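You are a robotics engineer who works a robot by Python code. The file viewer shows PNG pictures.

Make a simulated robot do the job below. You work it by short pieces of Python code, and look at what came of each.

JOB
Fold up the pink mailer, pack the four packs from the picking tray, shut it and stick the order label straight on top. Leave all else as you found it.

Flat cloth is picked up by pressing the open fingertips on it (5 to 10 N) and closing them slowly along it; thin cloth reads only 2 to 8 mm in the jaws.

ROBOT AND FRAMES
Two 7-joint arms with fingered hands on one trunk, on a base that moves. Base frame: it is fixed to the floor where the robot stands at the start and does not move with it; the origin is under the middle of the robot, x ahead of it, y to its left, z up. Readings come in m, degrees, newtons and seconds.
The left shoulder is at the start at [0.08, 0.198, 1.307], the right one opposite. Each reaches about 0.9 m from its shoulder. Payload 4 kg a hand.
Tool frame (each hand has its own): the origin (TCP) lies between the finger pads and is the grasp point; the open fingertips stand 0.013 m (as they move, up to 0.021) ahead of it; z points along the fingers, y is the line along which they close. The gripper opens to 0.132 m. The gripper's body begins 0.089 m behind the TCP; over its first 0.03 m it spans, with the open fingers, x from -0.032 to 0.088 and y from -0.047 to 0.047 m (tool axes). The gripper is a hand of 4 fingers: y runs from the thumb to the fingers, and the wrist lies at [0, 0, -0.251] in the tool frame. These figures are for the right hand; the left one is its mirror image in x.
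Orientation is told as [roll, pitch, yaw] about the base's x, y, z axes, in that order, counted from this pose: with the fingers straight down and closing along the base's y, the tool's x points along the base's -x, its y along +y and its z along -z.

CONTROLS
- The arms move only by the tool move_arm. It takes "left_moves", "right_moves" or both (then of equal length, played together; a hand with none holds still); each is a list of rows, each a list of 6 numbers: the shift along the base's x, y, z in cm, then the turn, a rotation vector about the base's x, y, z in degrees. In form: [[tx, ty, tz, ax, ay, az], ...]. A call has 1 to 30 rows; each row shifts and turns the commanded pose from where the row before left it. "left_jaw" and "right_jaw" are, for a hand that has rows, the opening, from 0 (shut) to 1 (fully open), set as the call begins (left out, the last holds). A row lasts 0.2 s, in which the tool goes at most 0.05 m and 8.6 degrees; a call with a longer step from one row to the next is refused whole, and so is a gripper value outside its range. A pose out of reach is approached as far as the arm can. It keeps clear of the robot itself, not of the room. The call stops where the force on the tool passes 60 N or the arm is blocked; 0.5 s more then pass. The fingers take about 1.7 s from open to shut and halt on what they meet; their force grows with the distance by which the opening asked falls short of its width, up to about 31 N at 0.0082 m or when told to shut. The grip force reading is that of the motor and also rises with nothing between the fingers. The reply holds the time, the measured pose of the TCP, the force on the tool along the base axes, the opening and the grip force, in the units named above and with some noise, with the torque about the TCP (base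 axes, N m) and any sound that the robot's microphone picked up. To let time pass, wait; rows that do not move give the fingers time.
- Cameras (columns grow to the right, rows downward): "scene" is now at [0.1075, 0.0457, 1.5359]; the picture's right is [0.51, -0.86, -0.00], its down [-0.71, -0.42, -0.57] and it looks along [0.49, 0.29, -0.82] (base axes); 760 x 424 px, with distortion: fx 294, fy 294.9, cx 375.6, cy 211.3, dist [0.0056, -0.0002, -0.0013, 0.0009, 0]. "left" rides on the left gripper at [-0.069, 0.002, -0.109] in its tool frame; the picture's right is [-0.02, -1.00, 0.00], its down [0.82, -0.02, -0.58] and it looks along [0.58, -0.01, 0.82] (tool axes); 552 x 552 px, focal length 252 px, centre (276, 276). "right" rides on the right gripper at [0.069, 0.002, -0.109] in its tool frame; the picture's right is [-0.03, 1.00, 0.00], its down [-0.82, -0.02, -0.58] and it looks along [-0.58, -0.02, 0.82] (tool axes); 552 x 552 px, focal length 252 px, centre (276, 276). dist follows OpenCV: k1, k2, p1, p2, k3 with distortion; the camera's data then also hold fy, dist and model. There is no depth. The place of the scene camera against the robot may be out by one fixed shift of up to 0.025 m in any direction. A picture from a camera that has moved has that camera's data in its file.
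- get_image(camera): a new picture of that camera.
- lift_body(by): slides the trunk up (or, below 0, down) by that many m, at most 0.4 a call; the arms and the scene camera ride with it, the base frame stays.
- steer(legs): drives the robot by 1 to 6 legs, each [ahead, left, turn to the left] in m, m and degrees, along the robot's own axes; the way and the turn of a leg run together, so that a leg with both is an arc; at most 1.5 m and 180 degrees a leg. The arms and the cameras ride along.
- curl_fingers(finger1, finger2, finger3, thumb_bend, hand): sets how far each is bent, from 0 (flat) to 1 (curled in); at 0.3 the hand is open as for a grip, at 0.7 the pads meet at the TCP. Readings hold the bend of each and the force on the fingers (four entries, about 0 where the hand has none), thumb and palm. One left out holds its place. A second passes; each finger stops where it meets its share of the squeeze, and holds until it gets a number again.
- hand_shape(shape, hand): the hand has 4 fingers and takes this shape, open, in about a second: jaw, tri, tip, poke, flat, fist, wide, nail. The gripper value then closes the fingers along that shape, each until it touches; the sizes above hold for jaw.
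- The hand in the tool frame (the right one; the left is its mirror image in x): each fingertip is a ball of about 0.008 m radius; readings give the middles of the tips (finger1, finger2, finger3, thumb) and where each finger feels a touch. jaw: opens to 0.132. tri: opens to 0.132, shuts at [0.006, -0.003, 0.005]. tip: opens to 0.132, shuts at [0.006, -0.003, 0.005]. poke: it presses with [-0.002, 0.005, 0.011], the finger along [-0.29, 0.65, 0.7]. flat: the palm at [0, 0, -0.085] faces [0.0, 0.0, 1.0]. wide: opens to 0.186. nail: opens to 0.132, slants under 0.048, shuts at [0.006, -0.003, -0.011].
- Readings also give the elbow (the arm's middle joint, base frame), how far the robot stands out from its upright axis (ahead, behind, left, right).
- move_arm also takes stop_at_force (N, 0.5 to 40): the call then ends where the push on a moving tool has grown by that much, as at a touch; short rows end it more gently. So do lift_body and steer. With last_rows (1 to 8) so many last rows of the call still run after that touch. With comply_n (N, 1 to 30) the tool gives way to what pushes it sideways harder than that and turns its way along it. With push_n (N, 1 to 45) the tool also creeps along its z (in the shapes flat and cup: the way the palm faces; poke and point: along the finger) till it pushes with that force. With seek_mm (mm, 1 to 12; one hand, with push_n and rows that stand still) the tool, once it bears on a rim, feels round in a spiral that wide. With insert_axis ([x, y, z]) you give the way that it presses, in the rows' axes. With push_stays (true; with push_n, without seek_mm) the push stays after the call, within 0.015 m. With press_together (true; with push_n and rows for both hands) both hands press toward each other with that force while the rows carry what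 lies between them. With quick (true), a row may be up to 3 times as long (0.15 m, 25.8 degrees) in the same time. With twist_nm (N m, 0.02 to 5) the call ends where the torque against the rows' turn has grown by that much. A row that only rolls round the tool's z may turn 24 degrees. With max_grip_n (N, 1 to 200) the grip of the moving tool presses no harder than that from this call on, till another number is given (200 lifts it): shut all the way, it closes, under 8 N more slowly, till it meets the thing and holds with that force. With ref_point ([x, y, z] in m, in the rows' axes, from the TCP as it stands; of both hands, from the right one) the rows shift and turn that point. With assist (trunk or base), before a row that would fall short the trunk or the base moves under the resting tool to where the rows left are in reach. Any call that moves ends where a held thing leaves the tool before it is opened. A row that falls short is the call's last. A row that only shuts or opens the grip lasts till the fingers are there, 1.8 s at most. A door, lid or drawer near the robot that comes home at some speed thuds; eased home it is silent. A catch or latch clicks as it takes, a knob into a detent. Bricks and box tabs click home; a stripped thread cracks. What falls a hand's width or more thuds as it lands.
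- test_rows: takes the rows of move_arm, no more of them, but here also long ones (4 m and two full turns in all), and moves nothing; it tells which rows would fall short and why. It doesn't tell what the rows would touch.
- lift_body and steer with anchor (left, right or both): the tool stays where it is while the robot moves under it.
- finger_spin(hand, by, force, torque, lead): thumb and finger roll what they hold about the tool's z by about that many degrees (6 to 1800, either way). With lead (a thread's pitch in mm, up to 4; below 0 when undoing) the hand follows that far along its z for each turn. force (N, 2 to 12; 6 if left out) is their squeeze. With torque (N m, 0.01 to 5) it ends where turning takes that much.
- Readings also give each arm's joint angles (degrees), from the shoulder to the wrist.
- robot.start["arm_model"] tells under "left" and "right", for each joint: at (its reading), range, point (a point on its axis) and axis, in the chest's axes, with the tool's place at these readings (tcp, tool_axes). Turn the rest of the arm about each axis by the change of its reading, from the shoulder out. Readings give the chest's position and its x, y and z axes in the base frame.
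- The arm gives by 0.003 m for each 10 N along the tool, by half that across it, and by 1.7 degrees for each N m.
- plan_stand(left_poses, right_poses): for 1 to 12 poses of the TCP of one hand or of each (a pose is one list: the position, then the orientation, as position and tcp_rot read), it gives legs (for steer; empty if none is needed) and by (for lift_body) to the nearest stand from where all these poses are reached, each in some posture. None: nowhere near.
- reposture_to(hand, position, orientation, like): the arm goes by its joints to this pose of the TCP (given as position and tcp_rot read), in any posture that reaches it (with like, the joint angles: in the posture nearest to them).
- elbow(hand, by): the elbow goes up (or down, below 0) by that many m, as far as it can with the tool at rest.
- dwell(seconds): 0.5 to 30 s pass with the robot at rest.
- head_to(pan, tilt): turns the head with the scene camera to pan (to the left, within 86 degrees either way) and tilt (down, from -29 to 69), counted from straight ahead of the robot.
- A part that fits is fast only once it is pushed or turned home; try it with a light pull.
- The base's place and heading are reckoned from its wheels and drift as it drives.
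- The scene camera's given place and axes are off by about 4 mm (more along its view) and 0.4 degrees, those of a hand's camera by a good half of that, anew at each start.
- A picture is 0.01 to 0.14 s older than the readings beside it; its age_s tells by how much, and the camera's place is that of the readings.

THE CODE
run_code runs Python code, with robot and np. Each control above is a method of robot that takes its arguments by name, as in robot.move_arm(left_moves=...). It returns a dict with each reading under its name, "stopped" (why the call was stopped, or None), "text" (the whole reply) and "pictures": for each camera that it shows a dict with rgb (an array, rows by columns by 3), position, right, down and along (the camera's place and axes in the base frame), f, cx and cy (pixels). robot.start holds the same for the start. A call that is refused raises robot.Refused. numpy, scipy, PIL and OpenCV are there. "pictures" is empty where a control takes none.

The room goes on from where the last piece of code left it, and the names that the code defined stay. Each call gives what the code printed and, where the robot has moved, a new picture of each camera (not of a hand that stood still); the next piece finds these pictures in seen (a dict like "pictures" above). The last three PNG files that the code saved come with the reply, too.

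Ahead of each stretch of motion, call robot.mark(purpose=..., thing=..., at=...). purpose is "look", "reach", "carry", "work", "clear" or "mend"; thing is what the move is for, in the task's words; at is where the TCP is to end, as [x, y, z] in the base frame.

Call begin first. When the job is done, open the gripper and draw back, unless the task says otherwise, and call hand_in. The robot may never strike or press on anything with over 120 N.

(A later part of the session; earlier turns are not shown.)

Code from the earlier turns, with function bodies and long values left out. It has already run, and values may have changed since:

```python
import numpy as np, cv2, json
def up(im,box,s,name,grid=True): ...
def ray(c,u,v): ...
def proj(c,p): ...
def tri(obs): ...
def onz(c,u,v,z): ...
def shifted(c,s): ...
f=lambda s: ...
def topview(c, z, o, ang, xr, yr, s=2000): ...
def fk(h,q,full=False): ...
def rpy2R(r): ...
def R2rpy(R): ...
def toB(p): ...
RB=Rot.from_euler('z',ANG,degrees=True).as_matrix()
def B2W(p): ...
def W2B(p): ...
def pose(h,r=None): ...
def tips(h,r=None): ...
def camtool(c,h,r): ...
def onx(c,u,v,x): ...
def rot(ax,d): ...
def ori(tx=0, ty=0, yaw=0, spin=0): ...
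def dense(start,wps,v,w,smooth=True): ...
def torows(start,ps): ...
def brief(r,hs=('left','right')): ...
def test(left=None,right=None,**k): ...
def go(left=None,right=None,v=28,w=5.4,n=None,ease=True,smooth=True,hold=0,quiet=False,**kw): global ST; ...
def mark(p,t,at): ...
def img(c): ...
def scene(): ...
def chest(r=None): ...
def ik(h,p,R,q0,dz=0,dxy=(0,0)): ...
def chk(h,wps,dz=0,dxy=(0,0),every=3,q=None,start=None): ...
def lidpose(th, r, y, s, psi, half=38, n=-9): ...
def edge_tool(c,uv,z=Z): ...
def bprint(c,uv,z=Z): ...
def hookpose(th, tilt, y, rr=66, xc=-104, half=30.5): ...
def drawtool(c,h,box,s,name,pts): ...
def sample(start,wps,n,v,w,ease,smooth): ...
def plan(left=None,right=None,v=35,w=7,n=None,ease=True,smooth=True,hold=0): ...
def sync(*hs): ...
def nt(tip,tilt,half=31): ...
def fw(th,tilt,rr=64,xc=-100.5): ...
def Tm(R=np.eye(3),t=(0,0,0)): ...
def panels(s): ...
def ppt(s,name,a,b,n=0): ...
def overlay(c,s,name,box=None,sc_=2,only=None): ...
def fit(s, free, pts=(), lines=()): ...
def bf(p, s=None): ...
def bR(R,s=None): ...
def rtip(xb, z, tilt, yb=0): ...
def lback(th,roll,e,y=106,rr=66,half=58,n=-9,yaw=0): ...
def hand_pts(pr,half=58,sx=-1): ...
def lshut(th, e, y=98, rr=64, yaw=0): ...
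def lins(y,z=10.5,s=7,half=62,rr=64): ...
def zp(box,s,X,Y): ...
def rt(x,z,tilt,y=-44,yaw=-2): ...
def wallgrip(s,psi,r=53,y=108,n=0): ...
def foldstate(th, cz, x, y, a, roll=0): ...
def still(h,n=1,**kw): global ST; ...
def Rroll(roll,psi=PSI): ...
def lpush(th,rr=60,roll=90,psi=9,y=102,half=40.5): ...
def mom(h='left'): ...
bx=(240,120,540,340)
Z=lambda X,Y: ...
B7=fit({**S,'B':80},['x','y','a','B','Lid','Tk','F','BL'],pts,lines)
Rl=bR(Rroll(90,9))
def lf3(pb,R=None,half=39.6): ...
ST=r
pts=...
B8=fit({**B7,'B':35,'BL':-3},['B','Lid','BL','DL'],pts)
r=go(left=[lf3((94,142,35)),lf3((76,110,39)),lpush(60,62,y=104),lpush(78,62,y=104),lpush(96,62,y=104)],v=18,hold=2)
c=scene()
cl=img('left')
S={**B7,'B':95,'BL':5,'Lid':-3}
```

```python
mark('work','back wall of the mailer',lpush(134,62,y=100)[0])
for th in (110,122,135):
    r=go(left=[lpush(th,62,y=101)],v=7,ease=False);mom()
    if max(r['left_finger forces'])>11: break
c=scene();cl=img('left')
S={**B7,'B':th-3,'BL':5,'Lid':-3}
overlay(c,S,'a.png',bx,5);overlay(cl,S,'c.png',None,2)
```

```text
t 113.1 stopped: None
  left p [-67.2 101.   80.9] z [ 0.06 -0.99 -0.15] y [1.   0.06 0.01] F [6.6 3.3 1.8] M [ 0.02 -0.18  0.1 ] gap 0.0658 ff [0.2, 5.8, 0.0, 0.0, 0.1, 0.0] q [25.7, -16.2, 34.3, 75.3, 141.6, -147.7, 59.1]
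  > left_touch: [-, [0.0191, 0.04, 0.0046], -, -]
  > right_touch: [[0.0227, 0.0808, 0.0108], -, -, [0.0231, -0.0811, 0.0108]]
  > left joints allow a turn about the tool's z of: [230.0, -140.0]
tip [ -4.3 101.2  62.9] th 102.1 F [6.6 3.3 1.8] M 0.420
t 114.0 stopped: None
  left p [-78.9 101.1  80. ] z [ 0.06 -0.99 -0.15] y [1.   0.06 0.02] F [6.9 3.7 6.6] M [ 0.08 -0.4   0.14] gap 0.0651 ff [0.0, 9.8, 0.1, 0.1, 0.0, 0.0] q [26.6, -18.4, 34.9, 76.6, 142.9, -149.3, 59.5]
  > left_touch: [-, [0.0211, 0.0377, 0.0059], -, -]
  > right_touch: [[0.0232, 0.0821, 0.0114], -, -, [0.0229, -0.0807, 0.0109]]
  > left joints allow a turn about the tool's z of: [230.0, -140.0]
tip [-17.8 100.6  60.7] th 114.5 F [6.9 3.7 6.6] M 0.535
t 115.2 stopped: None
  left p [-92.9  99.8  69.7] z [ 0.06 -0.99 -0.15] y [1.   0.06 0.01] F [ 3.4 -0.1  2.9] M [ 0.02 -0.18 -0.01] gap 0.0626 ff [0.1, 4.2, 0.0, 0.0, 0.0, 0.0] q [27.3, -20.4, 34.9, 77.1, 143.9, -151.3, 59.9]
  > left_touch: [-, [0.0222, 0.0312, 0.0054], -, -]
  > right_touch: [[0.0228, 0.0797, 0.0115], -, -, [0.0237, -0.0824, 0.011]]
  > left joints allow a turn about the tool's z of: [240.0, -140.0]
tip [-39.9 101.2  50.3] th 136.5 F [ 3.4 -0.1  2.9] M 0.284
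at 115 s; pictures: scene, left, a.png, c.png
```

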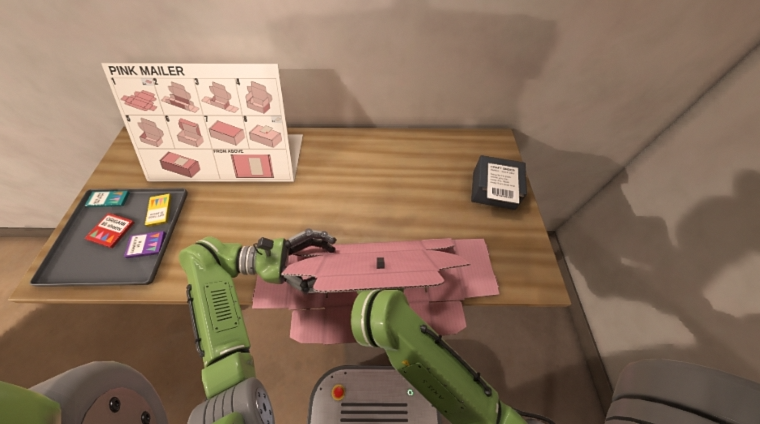

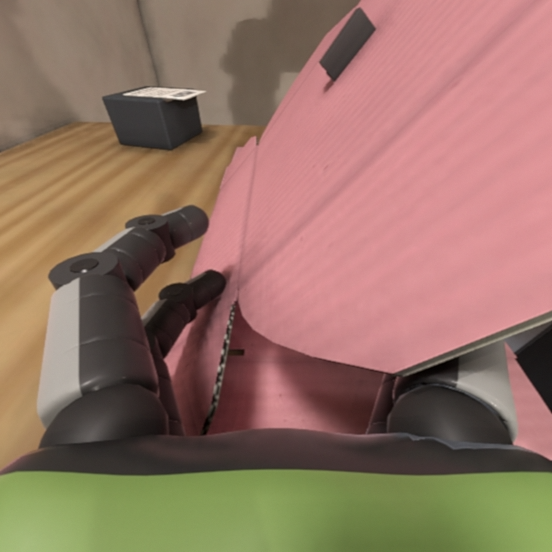

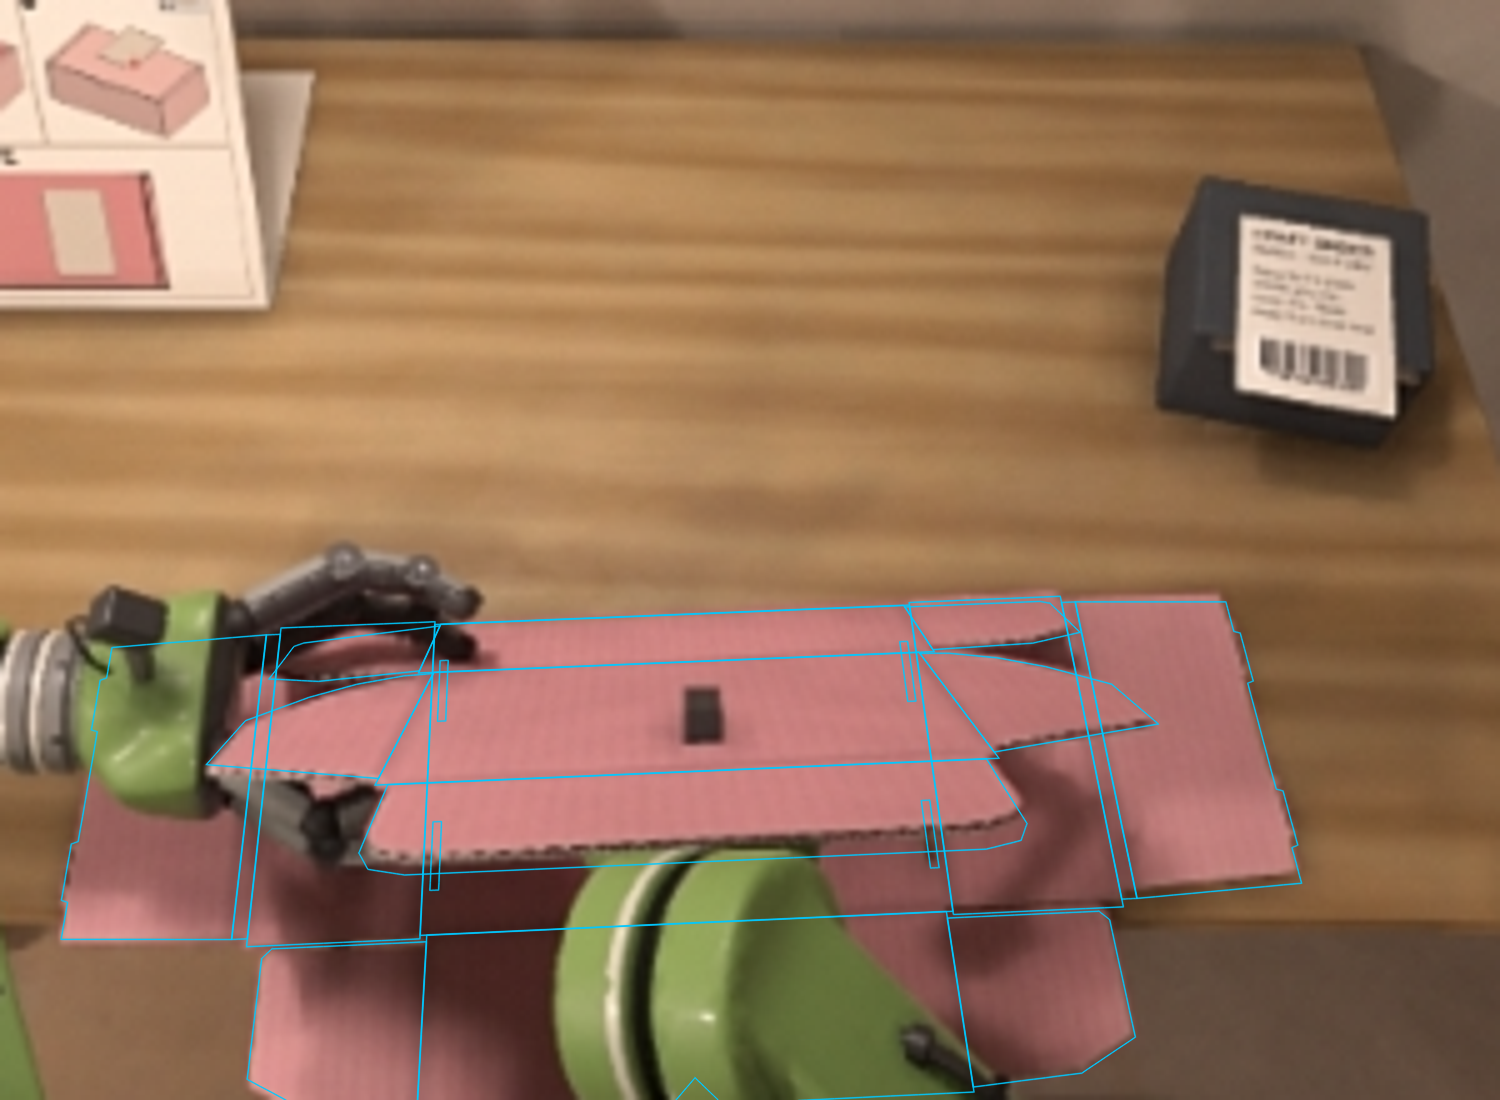

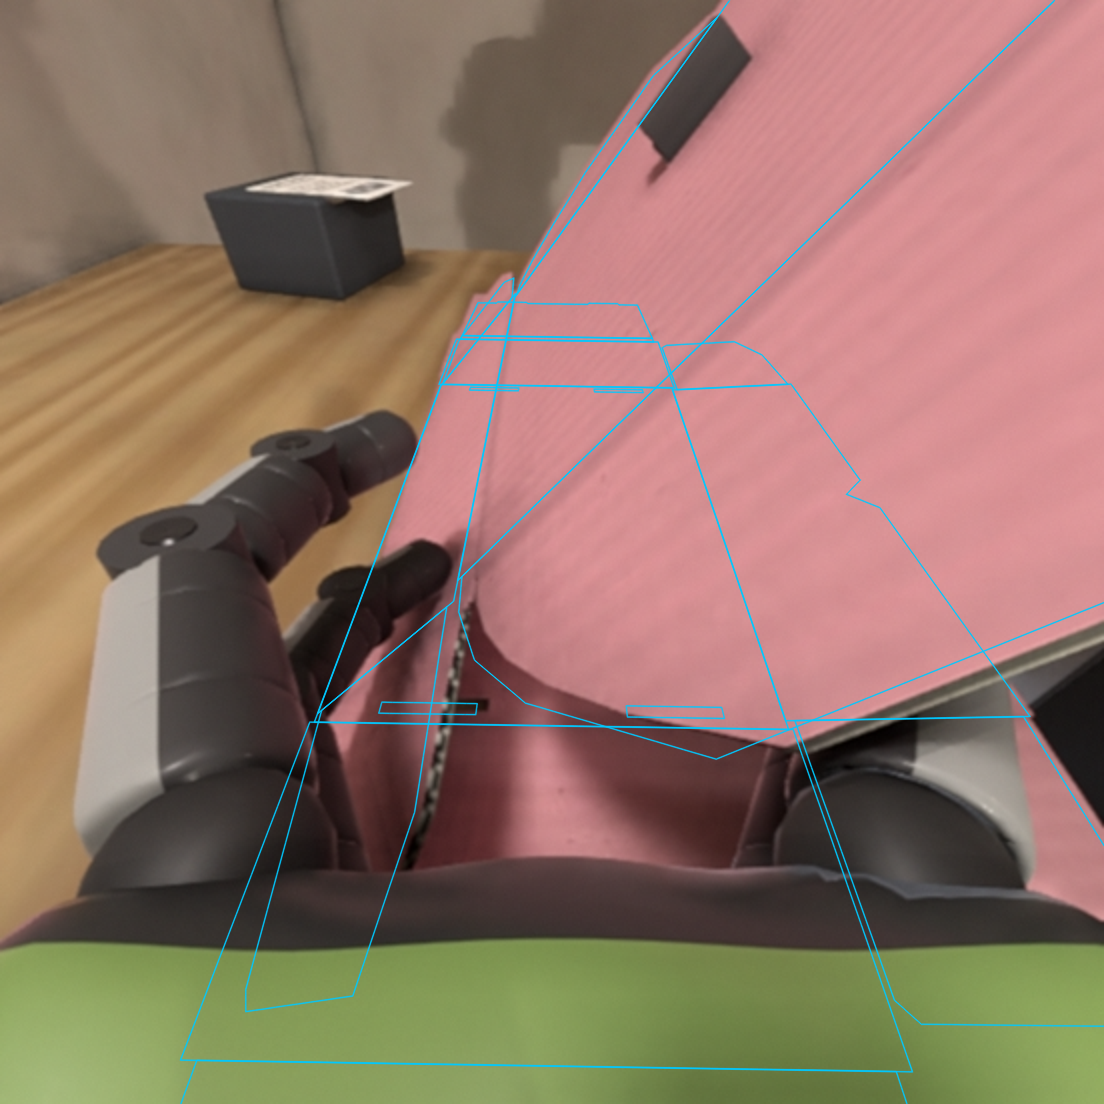

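```python
mark('work','back wall of the mailer',lpush(92,62,y=104)[0])
r=go(left=[lpush(112,62,y=103),lpush(92,62,y=104)],v=14);mom()
c=scene();cl=img('left')
S={**B7,'B':90,'BL':5,'Lid':-3}
overlay(c,S,'a.png',bx,5);overlay(cl,S,'c.png',None,2)
q=chk('right',[(np.array([-87,-30,34.]),ori(ty=25,yaw=3)),(np.array([-86,-83,25.]),ori(yaw=5))])
```

```text
t 117.6 stopped: None
  left p [-48.  105.5  81. ] z [ 0.06 -0.99 -0.15] y [1.   0.06 0.01] F [ 0.4 -0.6  0.4] M [0.02 0.05 0.03] gap 0.0638 ff [0.6, 0.0, 0.0, 0.0, 0.1, 0.0] q [25.0, -12.2, 33.6, 71.3, 140.6, -146.6, 58.1]
  > left_touch: [[-0.0197, 0.0342, 0.0053], -, -, -]
  > right_touch: [[0.0226, 0.0796, 0.0108], -, -, [0.0238, -0.0823, 0.011]]
  > left joints allow a turn about the tool's z of: [230.0, -140.0]
tip [  9.7 104.2  62.2] th 89.4 F [ 0.4 -0.6  0.4] M 0.023
0 [-88. -19.  25.] [-46. -32.  36. 112. 122. 110.  94.]  elb [-426. -232.  141.] wr [-223.  -22.  237.]
3 [-86. -45.  34.] [-32. -31.  49. 102. 123. 133.  67.]  elb [-397. -200.  156.] wr [-157.  -49.  275.]
6 [-86. -83.  25.] [-20. -31.  65.  80. 117. 151.  43.]  elb [-361. -186.  185.] wr [-86. -83. 276.]
at 118 s; pictures: scene, left, a.png, c.png
```

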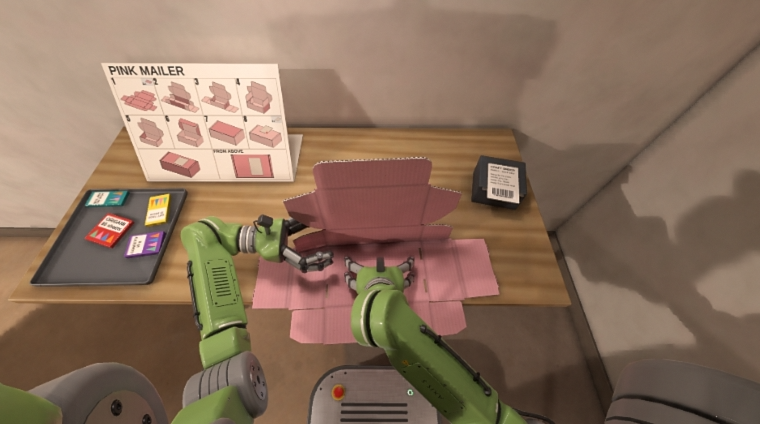

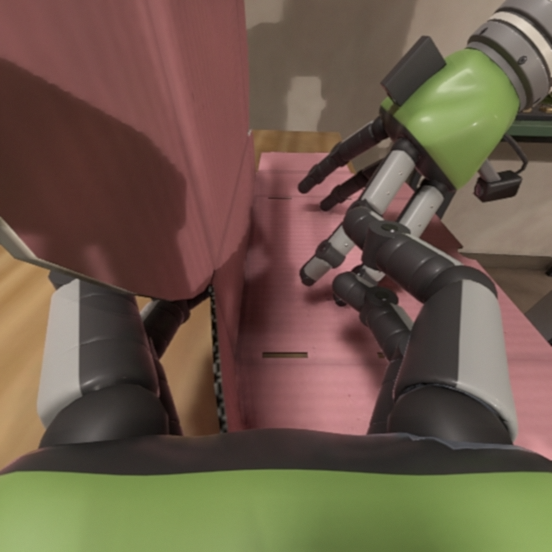

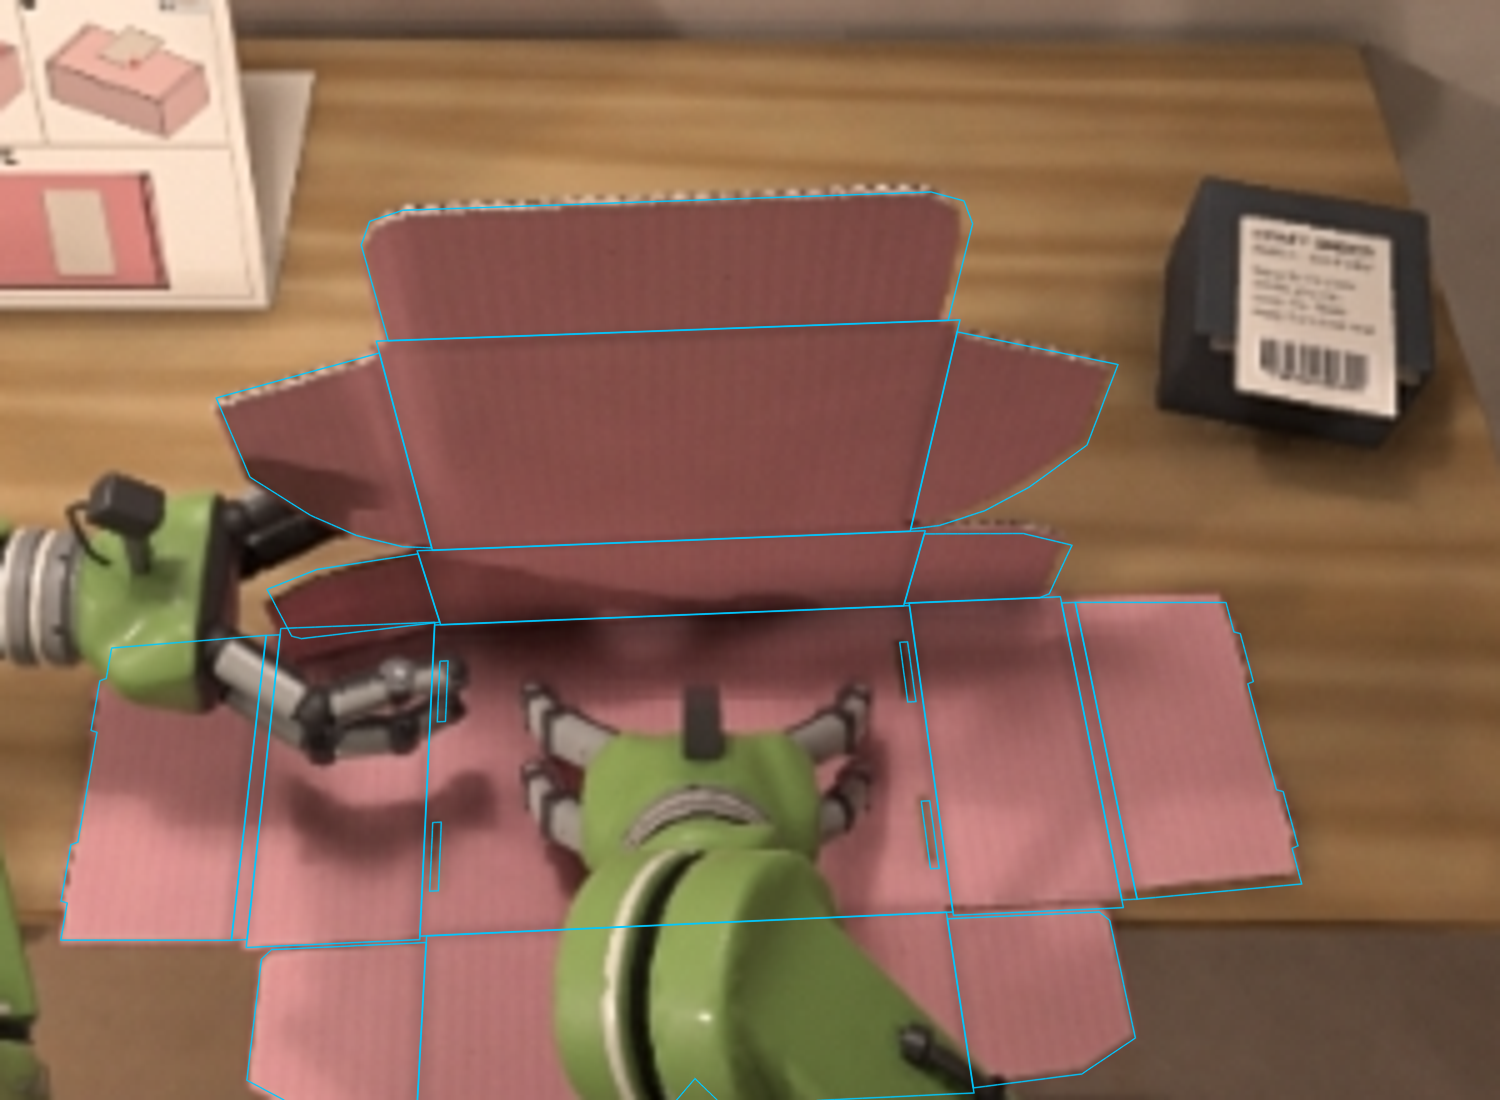

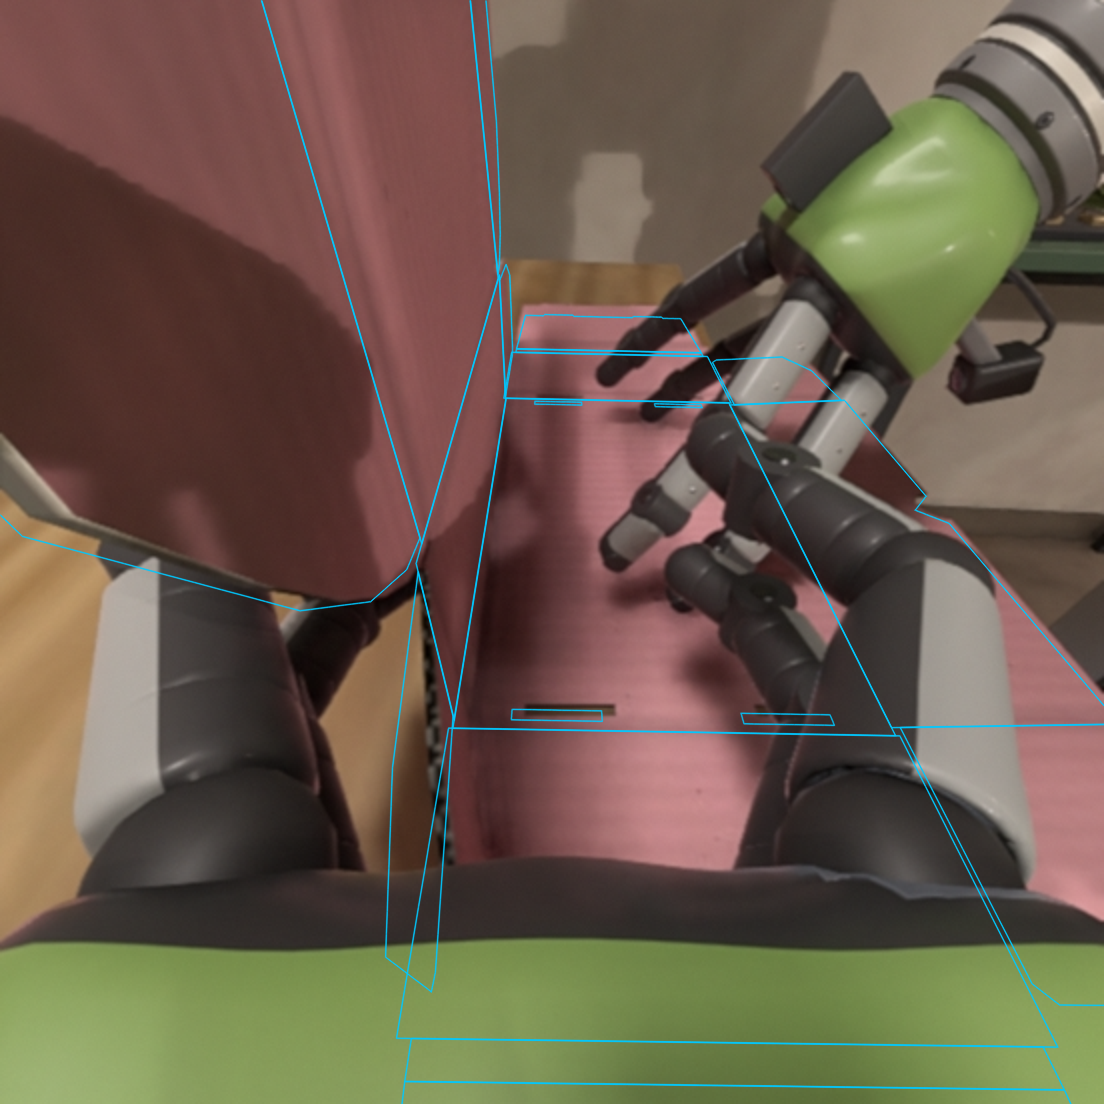

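```python
tgt=np.array([-74,-82,27.])
mark('reach','bottom of the mailer',tgt)
r=go(right=[(np.array([-88,-14,33.]),ori(ty=37,yaw=1)),(np.array([-83,-40,36.]),ori(ty=22,yaw=3)),(tgt,ori(yaw=5))],v=14,w=5)
c=scene();cl=img('left')
S={**B7,'x':-96,'a':6,'B':80,'BL':12,'Lid':-3}
overlay(c,S,'a.png',bx,5);overlay(cl,S,'c.png',None,2);print(ST['left_finger forces'])
```

```text
t 120.3 stopped: None
  right p [-74.9 -81.6  26.4] z [-0.  0. -1.] y [-0.09  1.    0.  ] F [ 0.2 -0.1  0.9] M [ 0.02 -0.03 -0.05] gap 0.1306 ff [0.1, 0.1, 0.0, 0.0, 0.1, 0.0] q [-19.8, -29.1, 64.8, 78.7, 116.6, 152.0, 41.6]
  > right joints allow a turn about the tool's z of: [140.0, -230.0]
[0.3, 0.0, 0.0, 0.1, 0.1, 0.0]
at 120 s; pictures: scene, right, a.png, c.png
```

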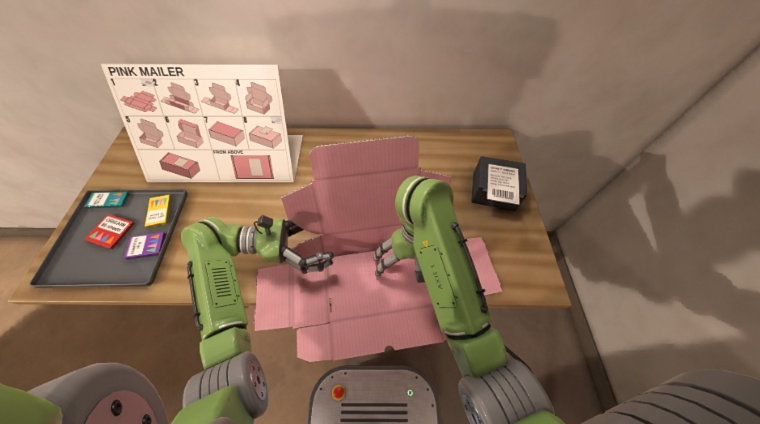

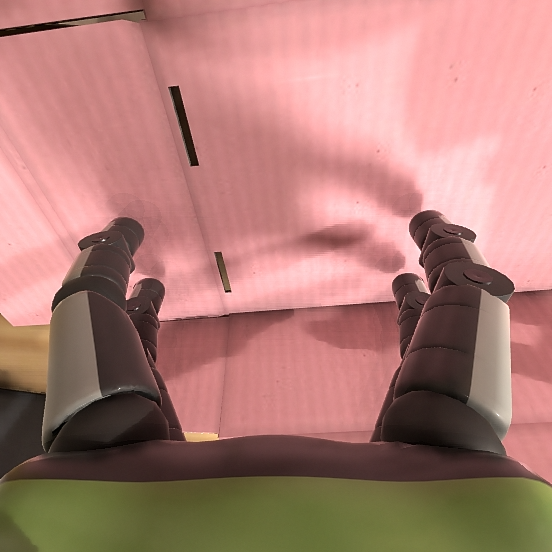

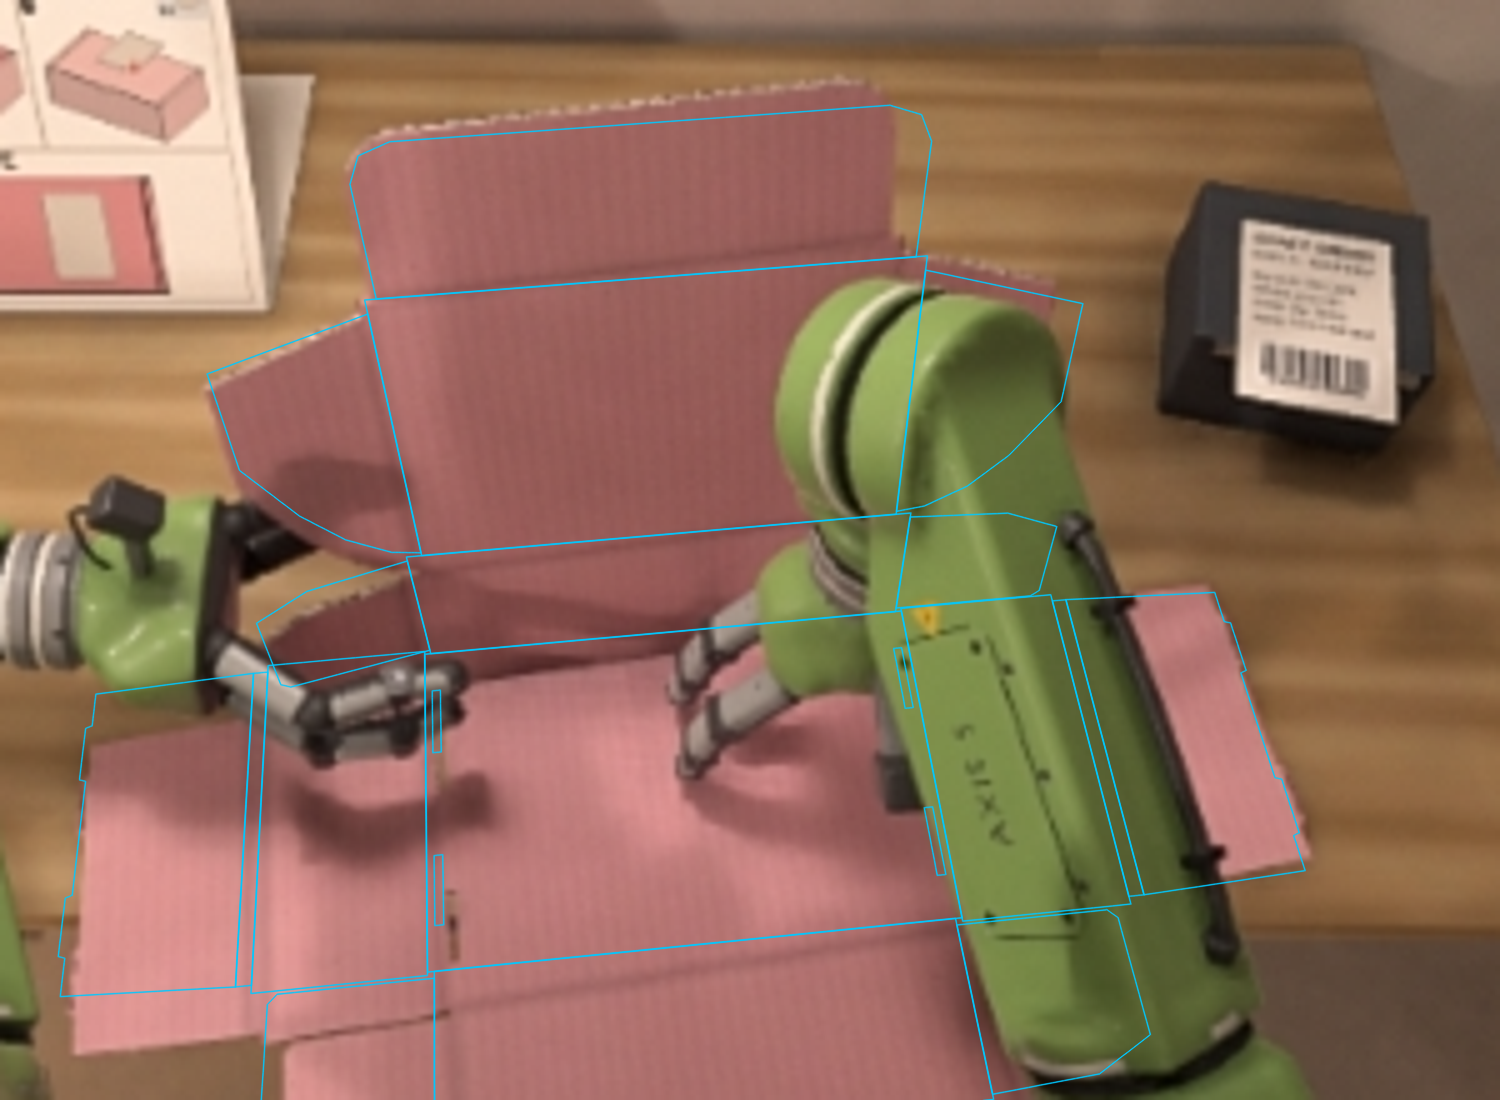

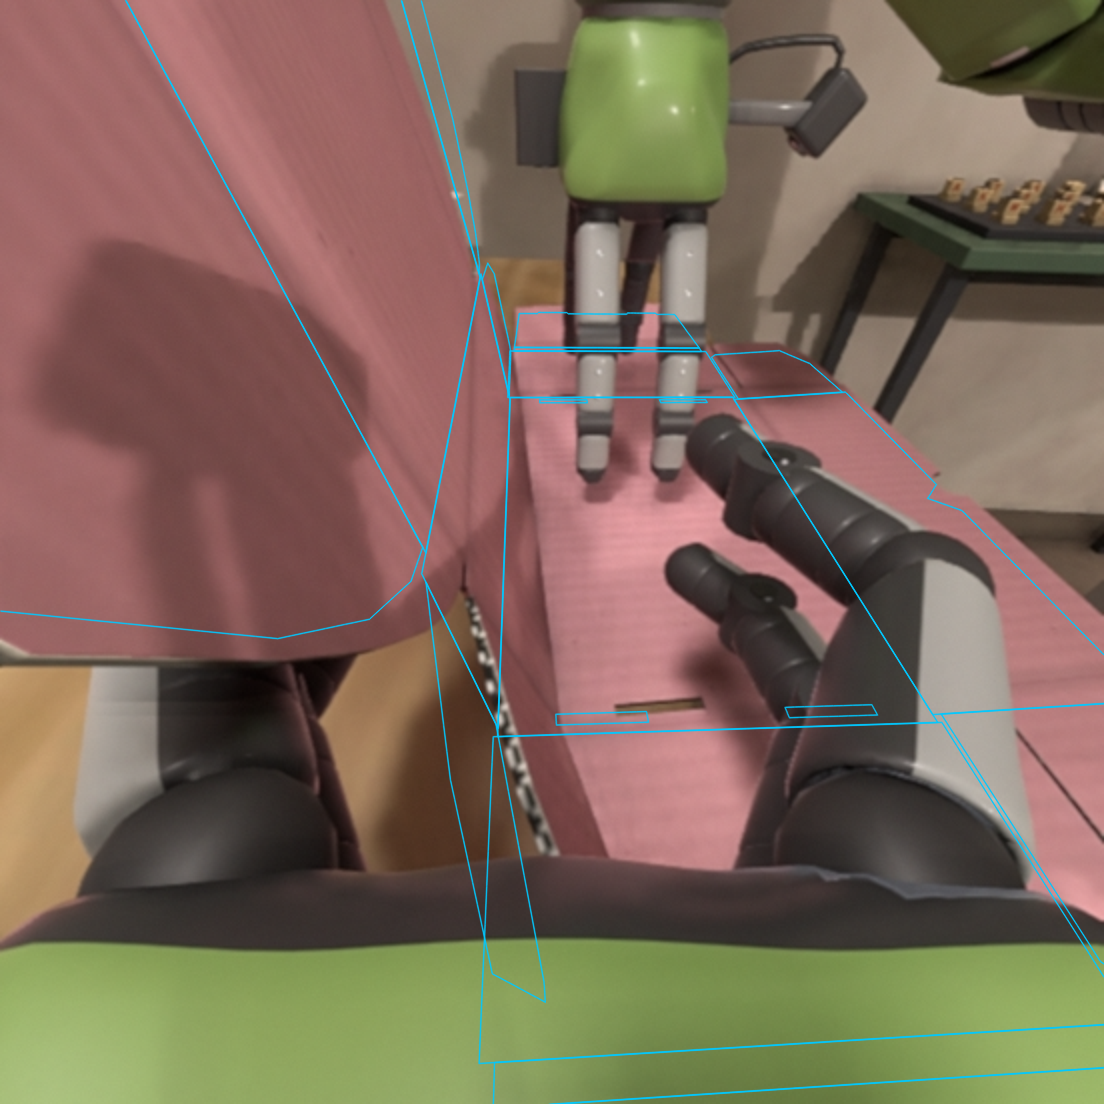

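```python
cr=img('right')
pts=[(c,Z(75,1053),'IL',(-71.5,76.5)),(c,Z(90,745),'IL',(71.5,76.5)),(c,Z(1310,855),'IR',(-71.5,-76.5)),(c,Z(1208,586),'IR',(71.5,-76.5)),
(c,Z(450,892),'bottom',(-25,115)),(c,Z(455,960),'bottom',(-57,115)),(c,Z(364,303),'Lid',(150,110.5)),(c,Z(900,238),'Lid',(150,-110.5)),(c,Z(206,386),'DL',(119,68)),(c,Z(1055,282),'DR',(119,-68)),
(cl,(616/2,709/2),'bottom',(57,115)),(cl,(702/2,703/2),'bottom',(25,115)),(cl,(466/2,590/2),'B',(78,117.5)),
(cr,(173,86),'bottom',(-57,-115)),(cr,(195,165),'bottom',(-25,-115)),(cr,(218,252),'bottom',(25,-115)),(cr,(228,292),'bottom',(57,-115)),(cr,(219,436),'B',(78,-117.5))]
lines=[(cl,(545/2,840/2),'BL',(75,0),(71.5,47))]
B9=fit({**B7,'x':-108,'a':9,'B':75,'BL':12},['x','y','a','B','Lid','BL','roll','pitch','z'],pts,lines)
overlay(c,B9,'a.png',bx,5);overlay(cl,B9,'c.png',None,2);overlay(cr,B9,'d.png',None,2)
```

```text
{'x': -106.9, 'y': -8.3, 'a': 9.9, 'B': 73.4, 'Lid': -1.1, 'BL': 11.9, 'pitch': -0.4, 'z': 0.8, 'Tk': 3.1, 'F': 3.9, 'roll': 0.5} res [-0.7  2.7 -0.7  1.5  0.9 -0.5 -0.6 -0.8  0.3  0.5  0.5  1.2 -1.4  0.   1.  -0.8 -1.1  0.6  0.4 -0.9 -2.8  3.1 -1.4  1.6 -0.5 -3.2 -1.7 -0.1 -1.3
 -0.2  0.1 -1.4  1.4 -1.4  1.6  0.1 -0. ]
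at 120 s; pictures: a.png, c.png, d.png
```

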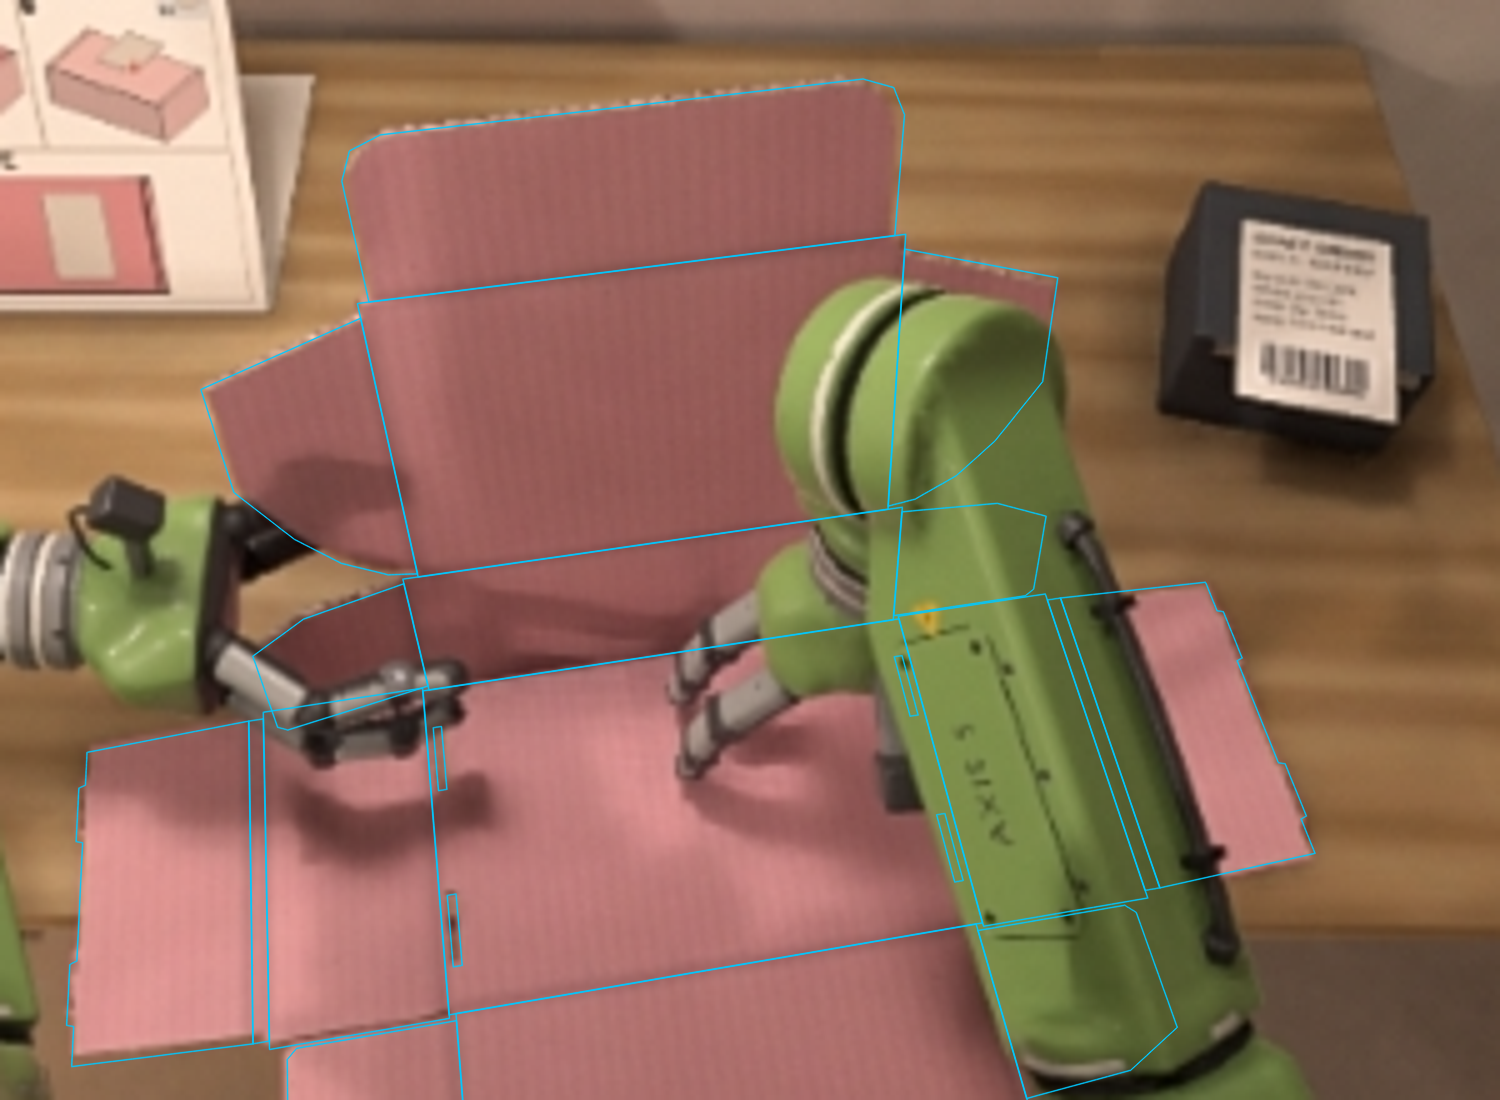

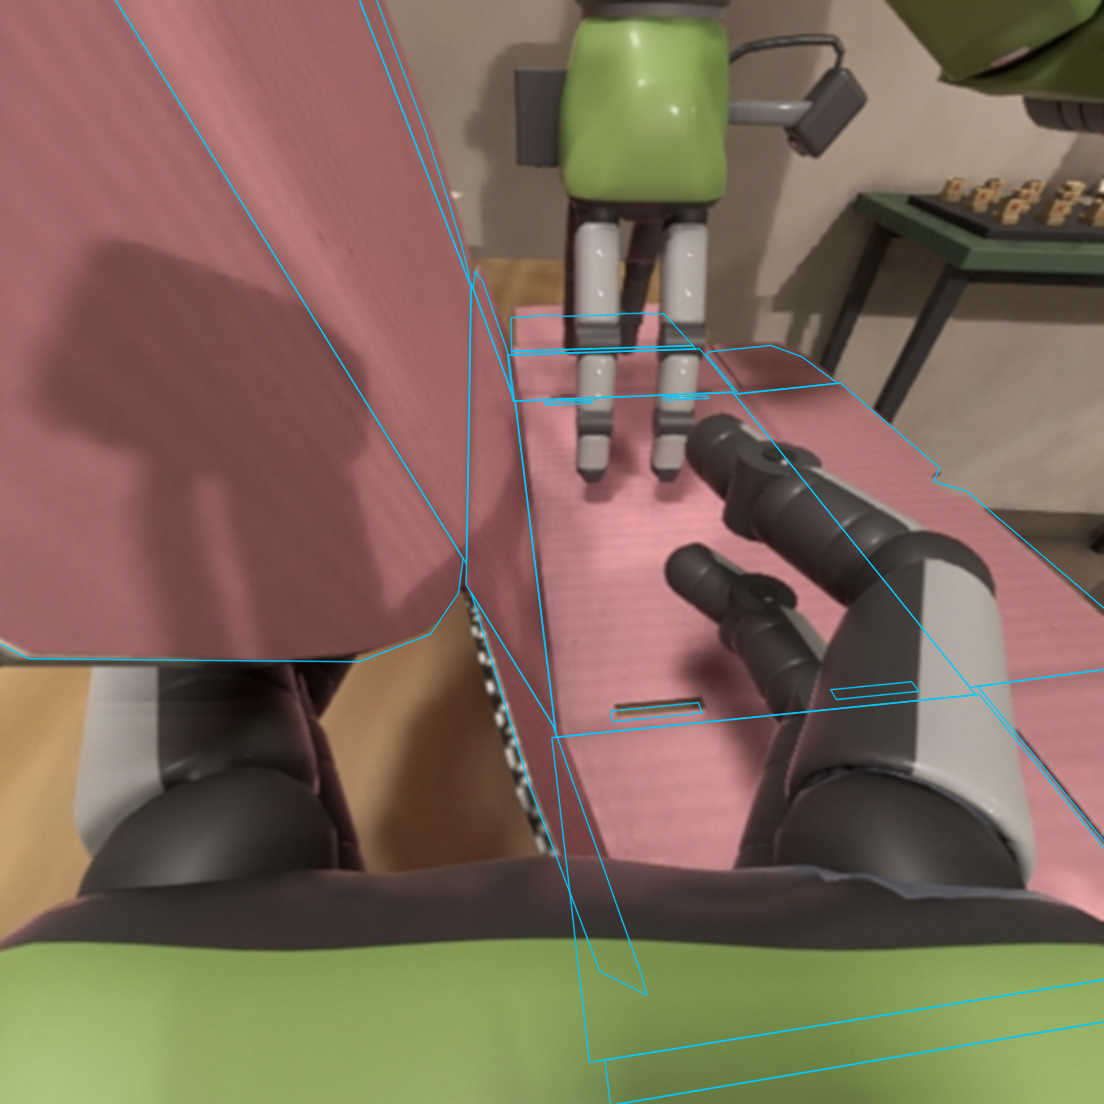

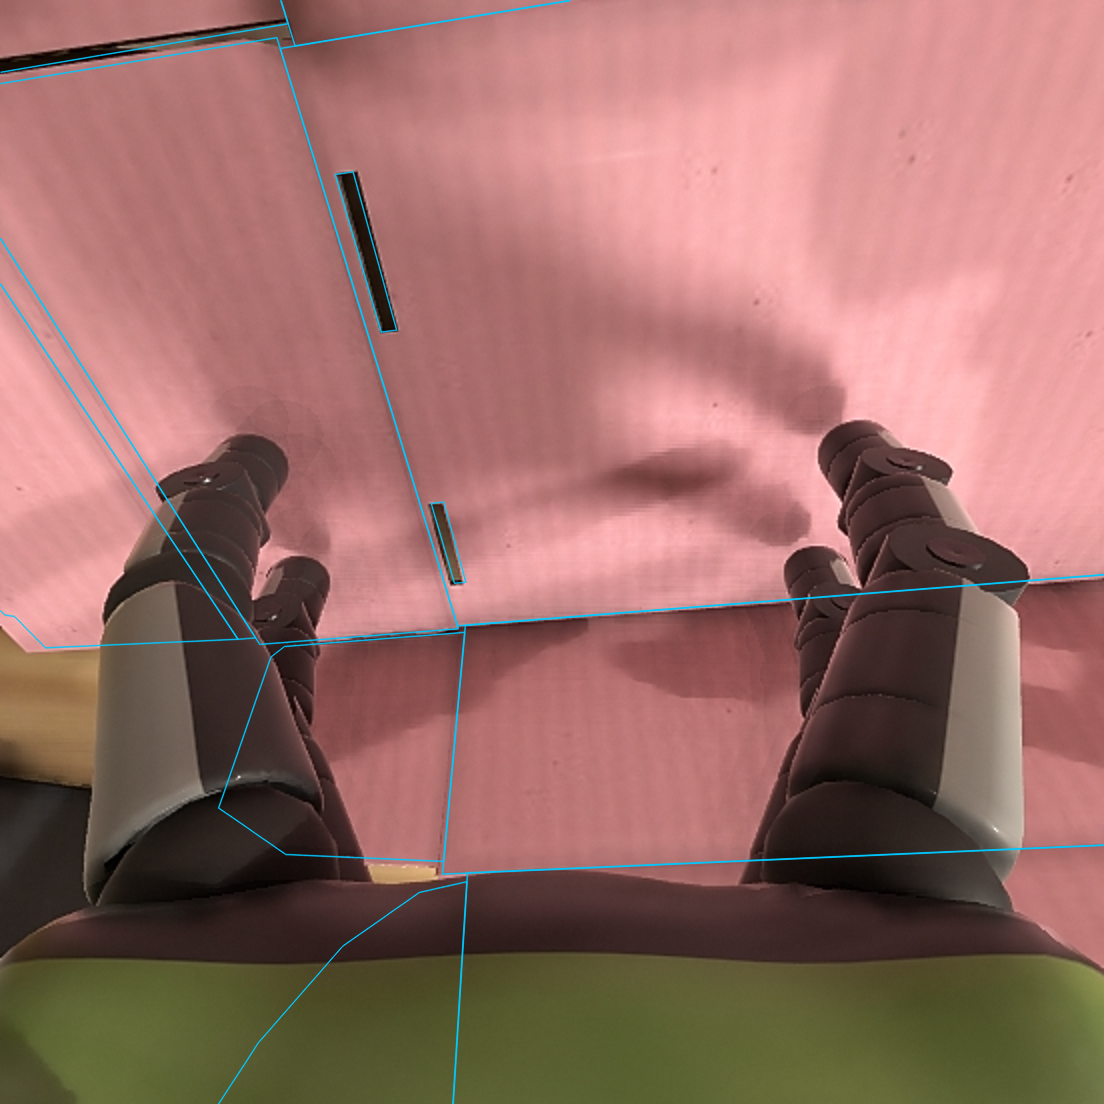

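```python
BS={**B9,'pitch':0,'roll':0,'z':1}
tgt=bf((19,-79,3))
mark('work','bottom of the mailer (hold down)',bf((19,-79,13)))
r=go(right=[(bf((19,-79,19)),bR(ori())),],n=2)
r=go(right=[(tgt,bR(ori()))],n=5,ease=False,stop_at_force=18)
def spheres(h,p,R,half):
    hs=[8,39.5,74]
    I=lambda v:np.interp(half,hs,v)
    sx=-1 if h=='left' else 1
    out=[]
    for nm,x,sy in(('f1',sx*18,1),('f2',-sx*18,1),('f3',-sx*18,-1),('th',sx*18,-1)):
        ch=[(np.array([x,sy*26,-85.]),10),(np.array([x,sy*I([37,55,68]),I([-38,-45,-55])]),10),(np.array([x,sy*I([22,50,75]),I([-13,-16,-19])]),9),(np.array([x,sy*half,5.]),8)]
        for k,((a,ra),(b,rb)) in enumerate(zip(ch[:-1],ch[1:])):
            for t in(0,.25,.5,.75): out.append((nm+'pmd'[k],a+(b-a)*t,ra+(rb-ra)*t))
        out.append((nm+'T',ch[-1][0],8))
    for z in(-101,-125,-150):
        for x in(-22,0,22):
            for y in(-34,0,34): out.append(('body',np.array([x,y,z]),13))
    for z in(-180,-215): out.append(('neck',np.array([0,0,z]),38))
    out.append(('wrist',np.array([0,0,-251]),55))
    out.append(('cam',np.array([sx*72,0,-117]),18))
    return [(n,p+R@v,r_) for n,v,r_ in out]
def pdist(T,poly,P):
    q=(P-T[:3,3])@T[:3,:3];C=np.array(poly,np.float32)
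    d=np.array([cv2.pointPolygonTest(C,(float(a),float(b)),True) for a,b in q[:,:2]])
    return np.hypot(np.minimum(d,0),q[:,2]),q
def clr(h,pr,half,s,lim=4,skip=()):
    Sp=spheres(h,pr[0],pr[1],half);P=np.array([x[1] for x in Sp]);rr=np.array([x[2] for x in Sp]);out={}
    for k,(T,poly) in panels(s).items():
        if k.startswith('slot') or k in skip: continue
        d,q=pdist(T,poly,P);d=d-rr-1
        for i in np.where(d<lim)[0]:
            key=Sp[i][0]+'|'+k+('+' if q[i,2]>0 else '-');out[key]=min(out.get(key,99),round(float(d[i])))
    d=np.hypot(np.maximum(-164-P[:,0],0),np.maximum(P[:,2],0)+np.maximum(-35-P[:,2],0))-rr
    for i in np.where(d<lim)[0]: key=Sp[i][0]+'|table';out[key]=min(out.get(key,99),round(float(d[i])))
    return out
def hh(pl,hl,pr,hr):
    A=spheres('left',*pl,hl);B_=spheres('right',*pr,hr)
    D=np.linalg.norm(np.array([a[1] for a in A])[:,None]-np.array([b[1] for b in B_])[None],axis=2)-np.array([a[2] for a in A])[:,None]-np.array([b[2] for b in B_])[None]
    i,j=np.unravel_index(D.argmin(),D.shape);return A[i][0],B_[j][0],round(float(D.min()))
def earpose(e,B,a,b,yaw,half,roll=76,psi=12):
    s={**BS,'B':B,'BL':e};R=bR(rot('z',yaw)@Rroll(roll,psi))
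    return (ppt(s,'BL',a,b,-9)-R@np.array([18.2,half,5]),R),s
EP=[(12,68,27,50,0,39.5),(30,78,26,54,0,39.5),(60,76,23,55,0,39.5),(90,68,20,55,8,39.5),(120,61,20,55,20,27),(140,58,21,55,26,25),(158,56,22,55,30,25)]
for e in EP:
    pr,s=earpose(*e);print(e[0],pr[0].round(0),clr('left',pr,e[5],s),hh(pr,e[5],pose('right'),74))
```

```text
t 121.1 stopped: None
  right p [-75.5 -82.6  19.2] z [-0.01 -0.   -1.  ] y [-0.17  0.98  0.  ] F [0.3 0.6 0.1] M [-0.01  0.01 -0.01] gap 0.1306 ff [0.0, 0.1, 0.1, 0.0, 0.1, 0.1] q [-19.6, -29.1, 63.8, 78.5, 118.3, 150.0, 38.2]
  > right joints allow a turn about the tool's z of: [140.0, -220.0]
t 122.7 stopped: stopped in row 5 (right hand): the force on the tool changed by as much as was asked; the commanded pose now lies on the row's line, as far along as the tool got
  right p [-72.7 -82.2  15.1] z [ 0.  0. -1.] y [-0.17  0.98 -0.  ] F [-0.8 -0.1  5.6] M [-0.01 -0.01  0.03] gap 0.1319 ff [1.6, 0.6, 1.6, 0.0, 1.2, 0.0] q [-19.7, -28.5, 62.3, 79.5, 119.1, 148.9, 39.1]
  > left_touch: [[-0.0206, 0.0342, 0.0058], -, -, -]
  > right_touch: [[0.0176, 0.0735, 0.0126], [-0.0178, 0.0735, 0.0118], [-0.0178, -0.074, 0.0119], [0.0192, -0.0739, 0.0124]]
  > right joints allow a turn about the tool's z of: [140.0, -220.0]
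  > stopped in row 5 (right hand): the force on the tool changed by as much as was asked; the commanded pose now lies on the row's line, as far along as the tool got
12 [-85. 167.  54.] {'f1d|BL-': -3, 'f1T|BL-': -6, 'f2d|BL-': 3, 'f2T|BL-': 0} ('thT', 'f1m', 153)
30 [-107.  164.   58.] {'f1d|BL-': 2, 'f1T|BL-': -3, 'f2T|BL-': 0} ('f1T', 'f2d', 154)
60 [-127.  145.   62.] {'f1d|BL-': -1, 'f1T|BL-': -7, 'f2T|BL-': 0} ('f1T', 'f2m', 136)
90 [-128.  113.   68.] {'f1d|BL-': -1, 'f1T|BL-': -6, 'f2T|BL-': 0} ('thT', 'f1m', 110)
120 [-103.   85.   69.] {'f1T|BL-': 0, 'f2T|BL-': 0} ('f3T', 'f1m', 70)
140 [-86.  70.  66.] {'f2d|BL-': 3, 'f2T|BL-': 0} ('f3T', 'f1m', 49)
158 [-70.  60.  60.] {'f2d|BL-': 2, 'f2T|BL-': 0} ('f3T', 'f2m', 36)
at 123 s; pictures: scene, right
```

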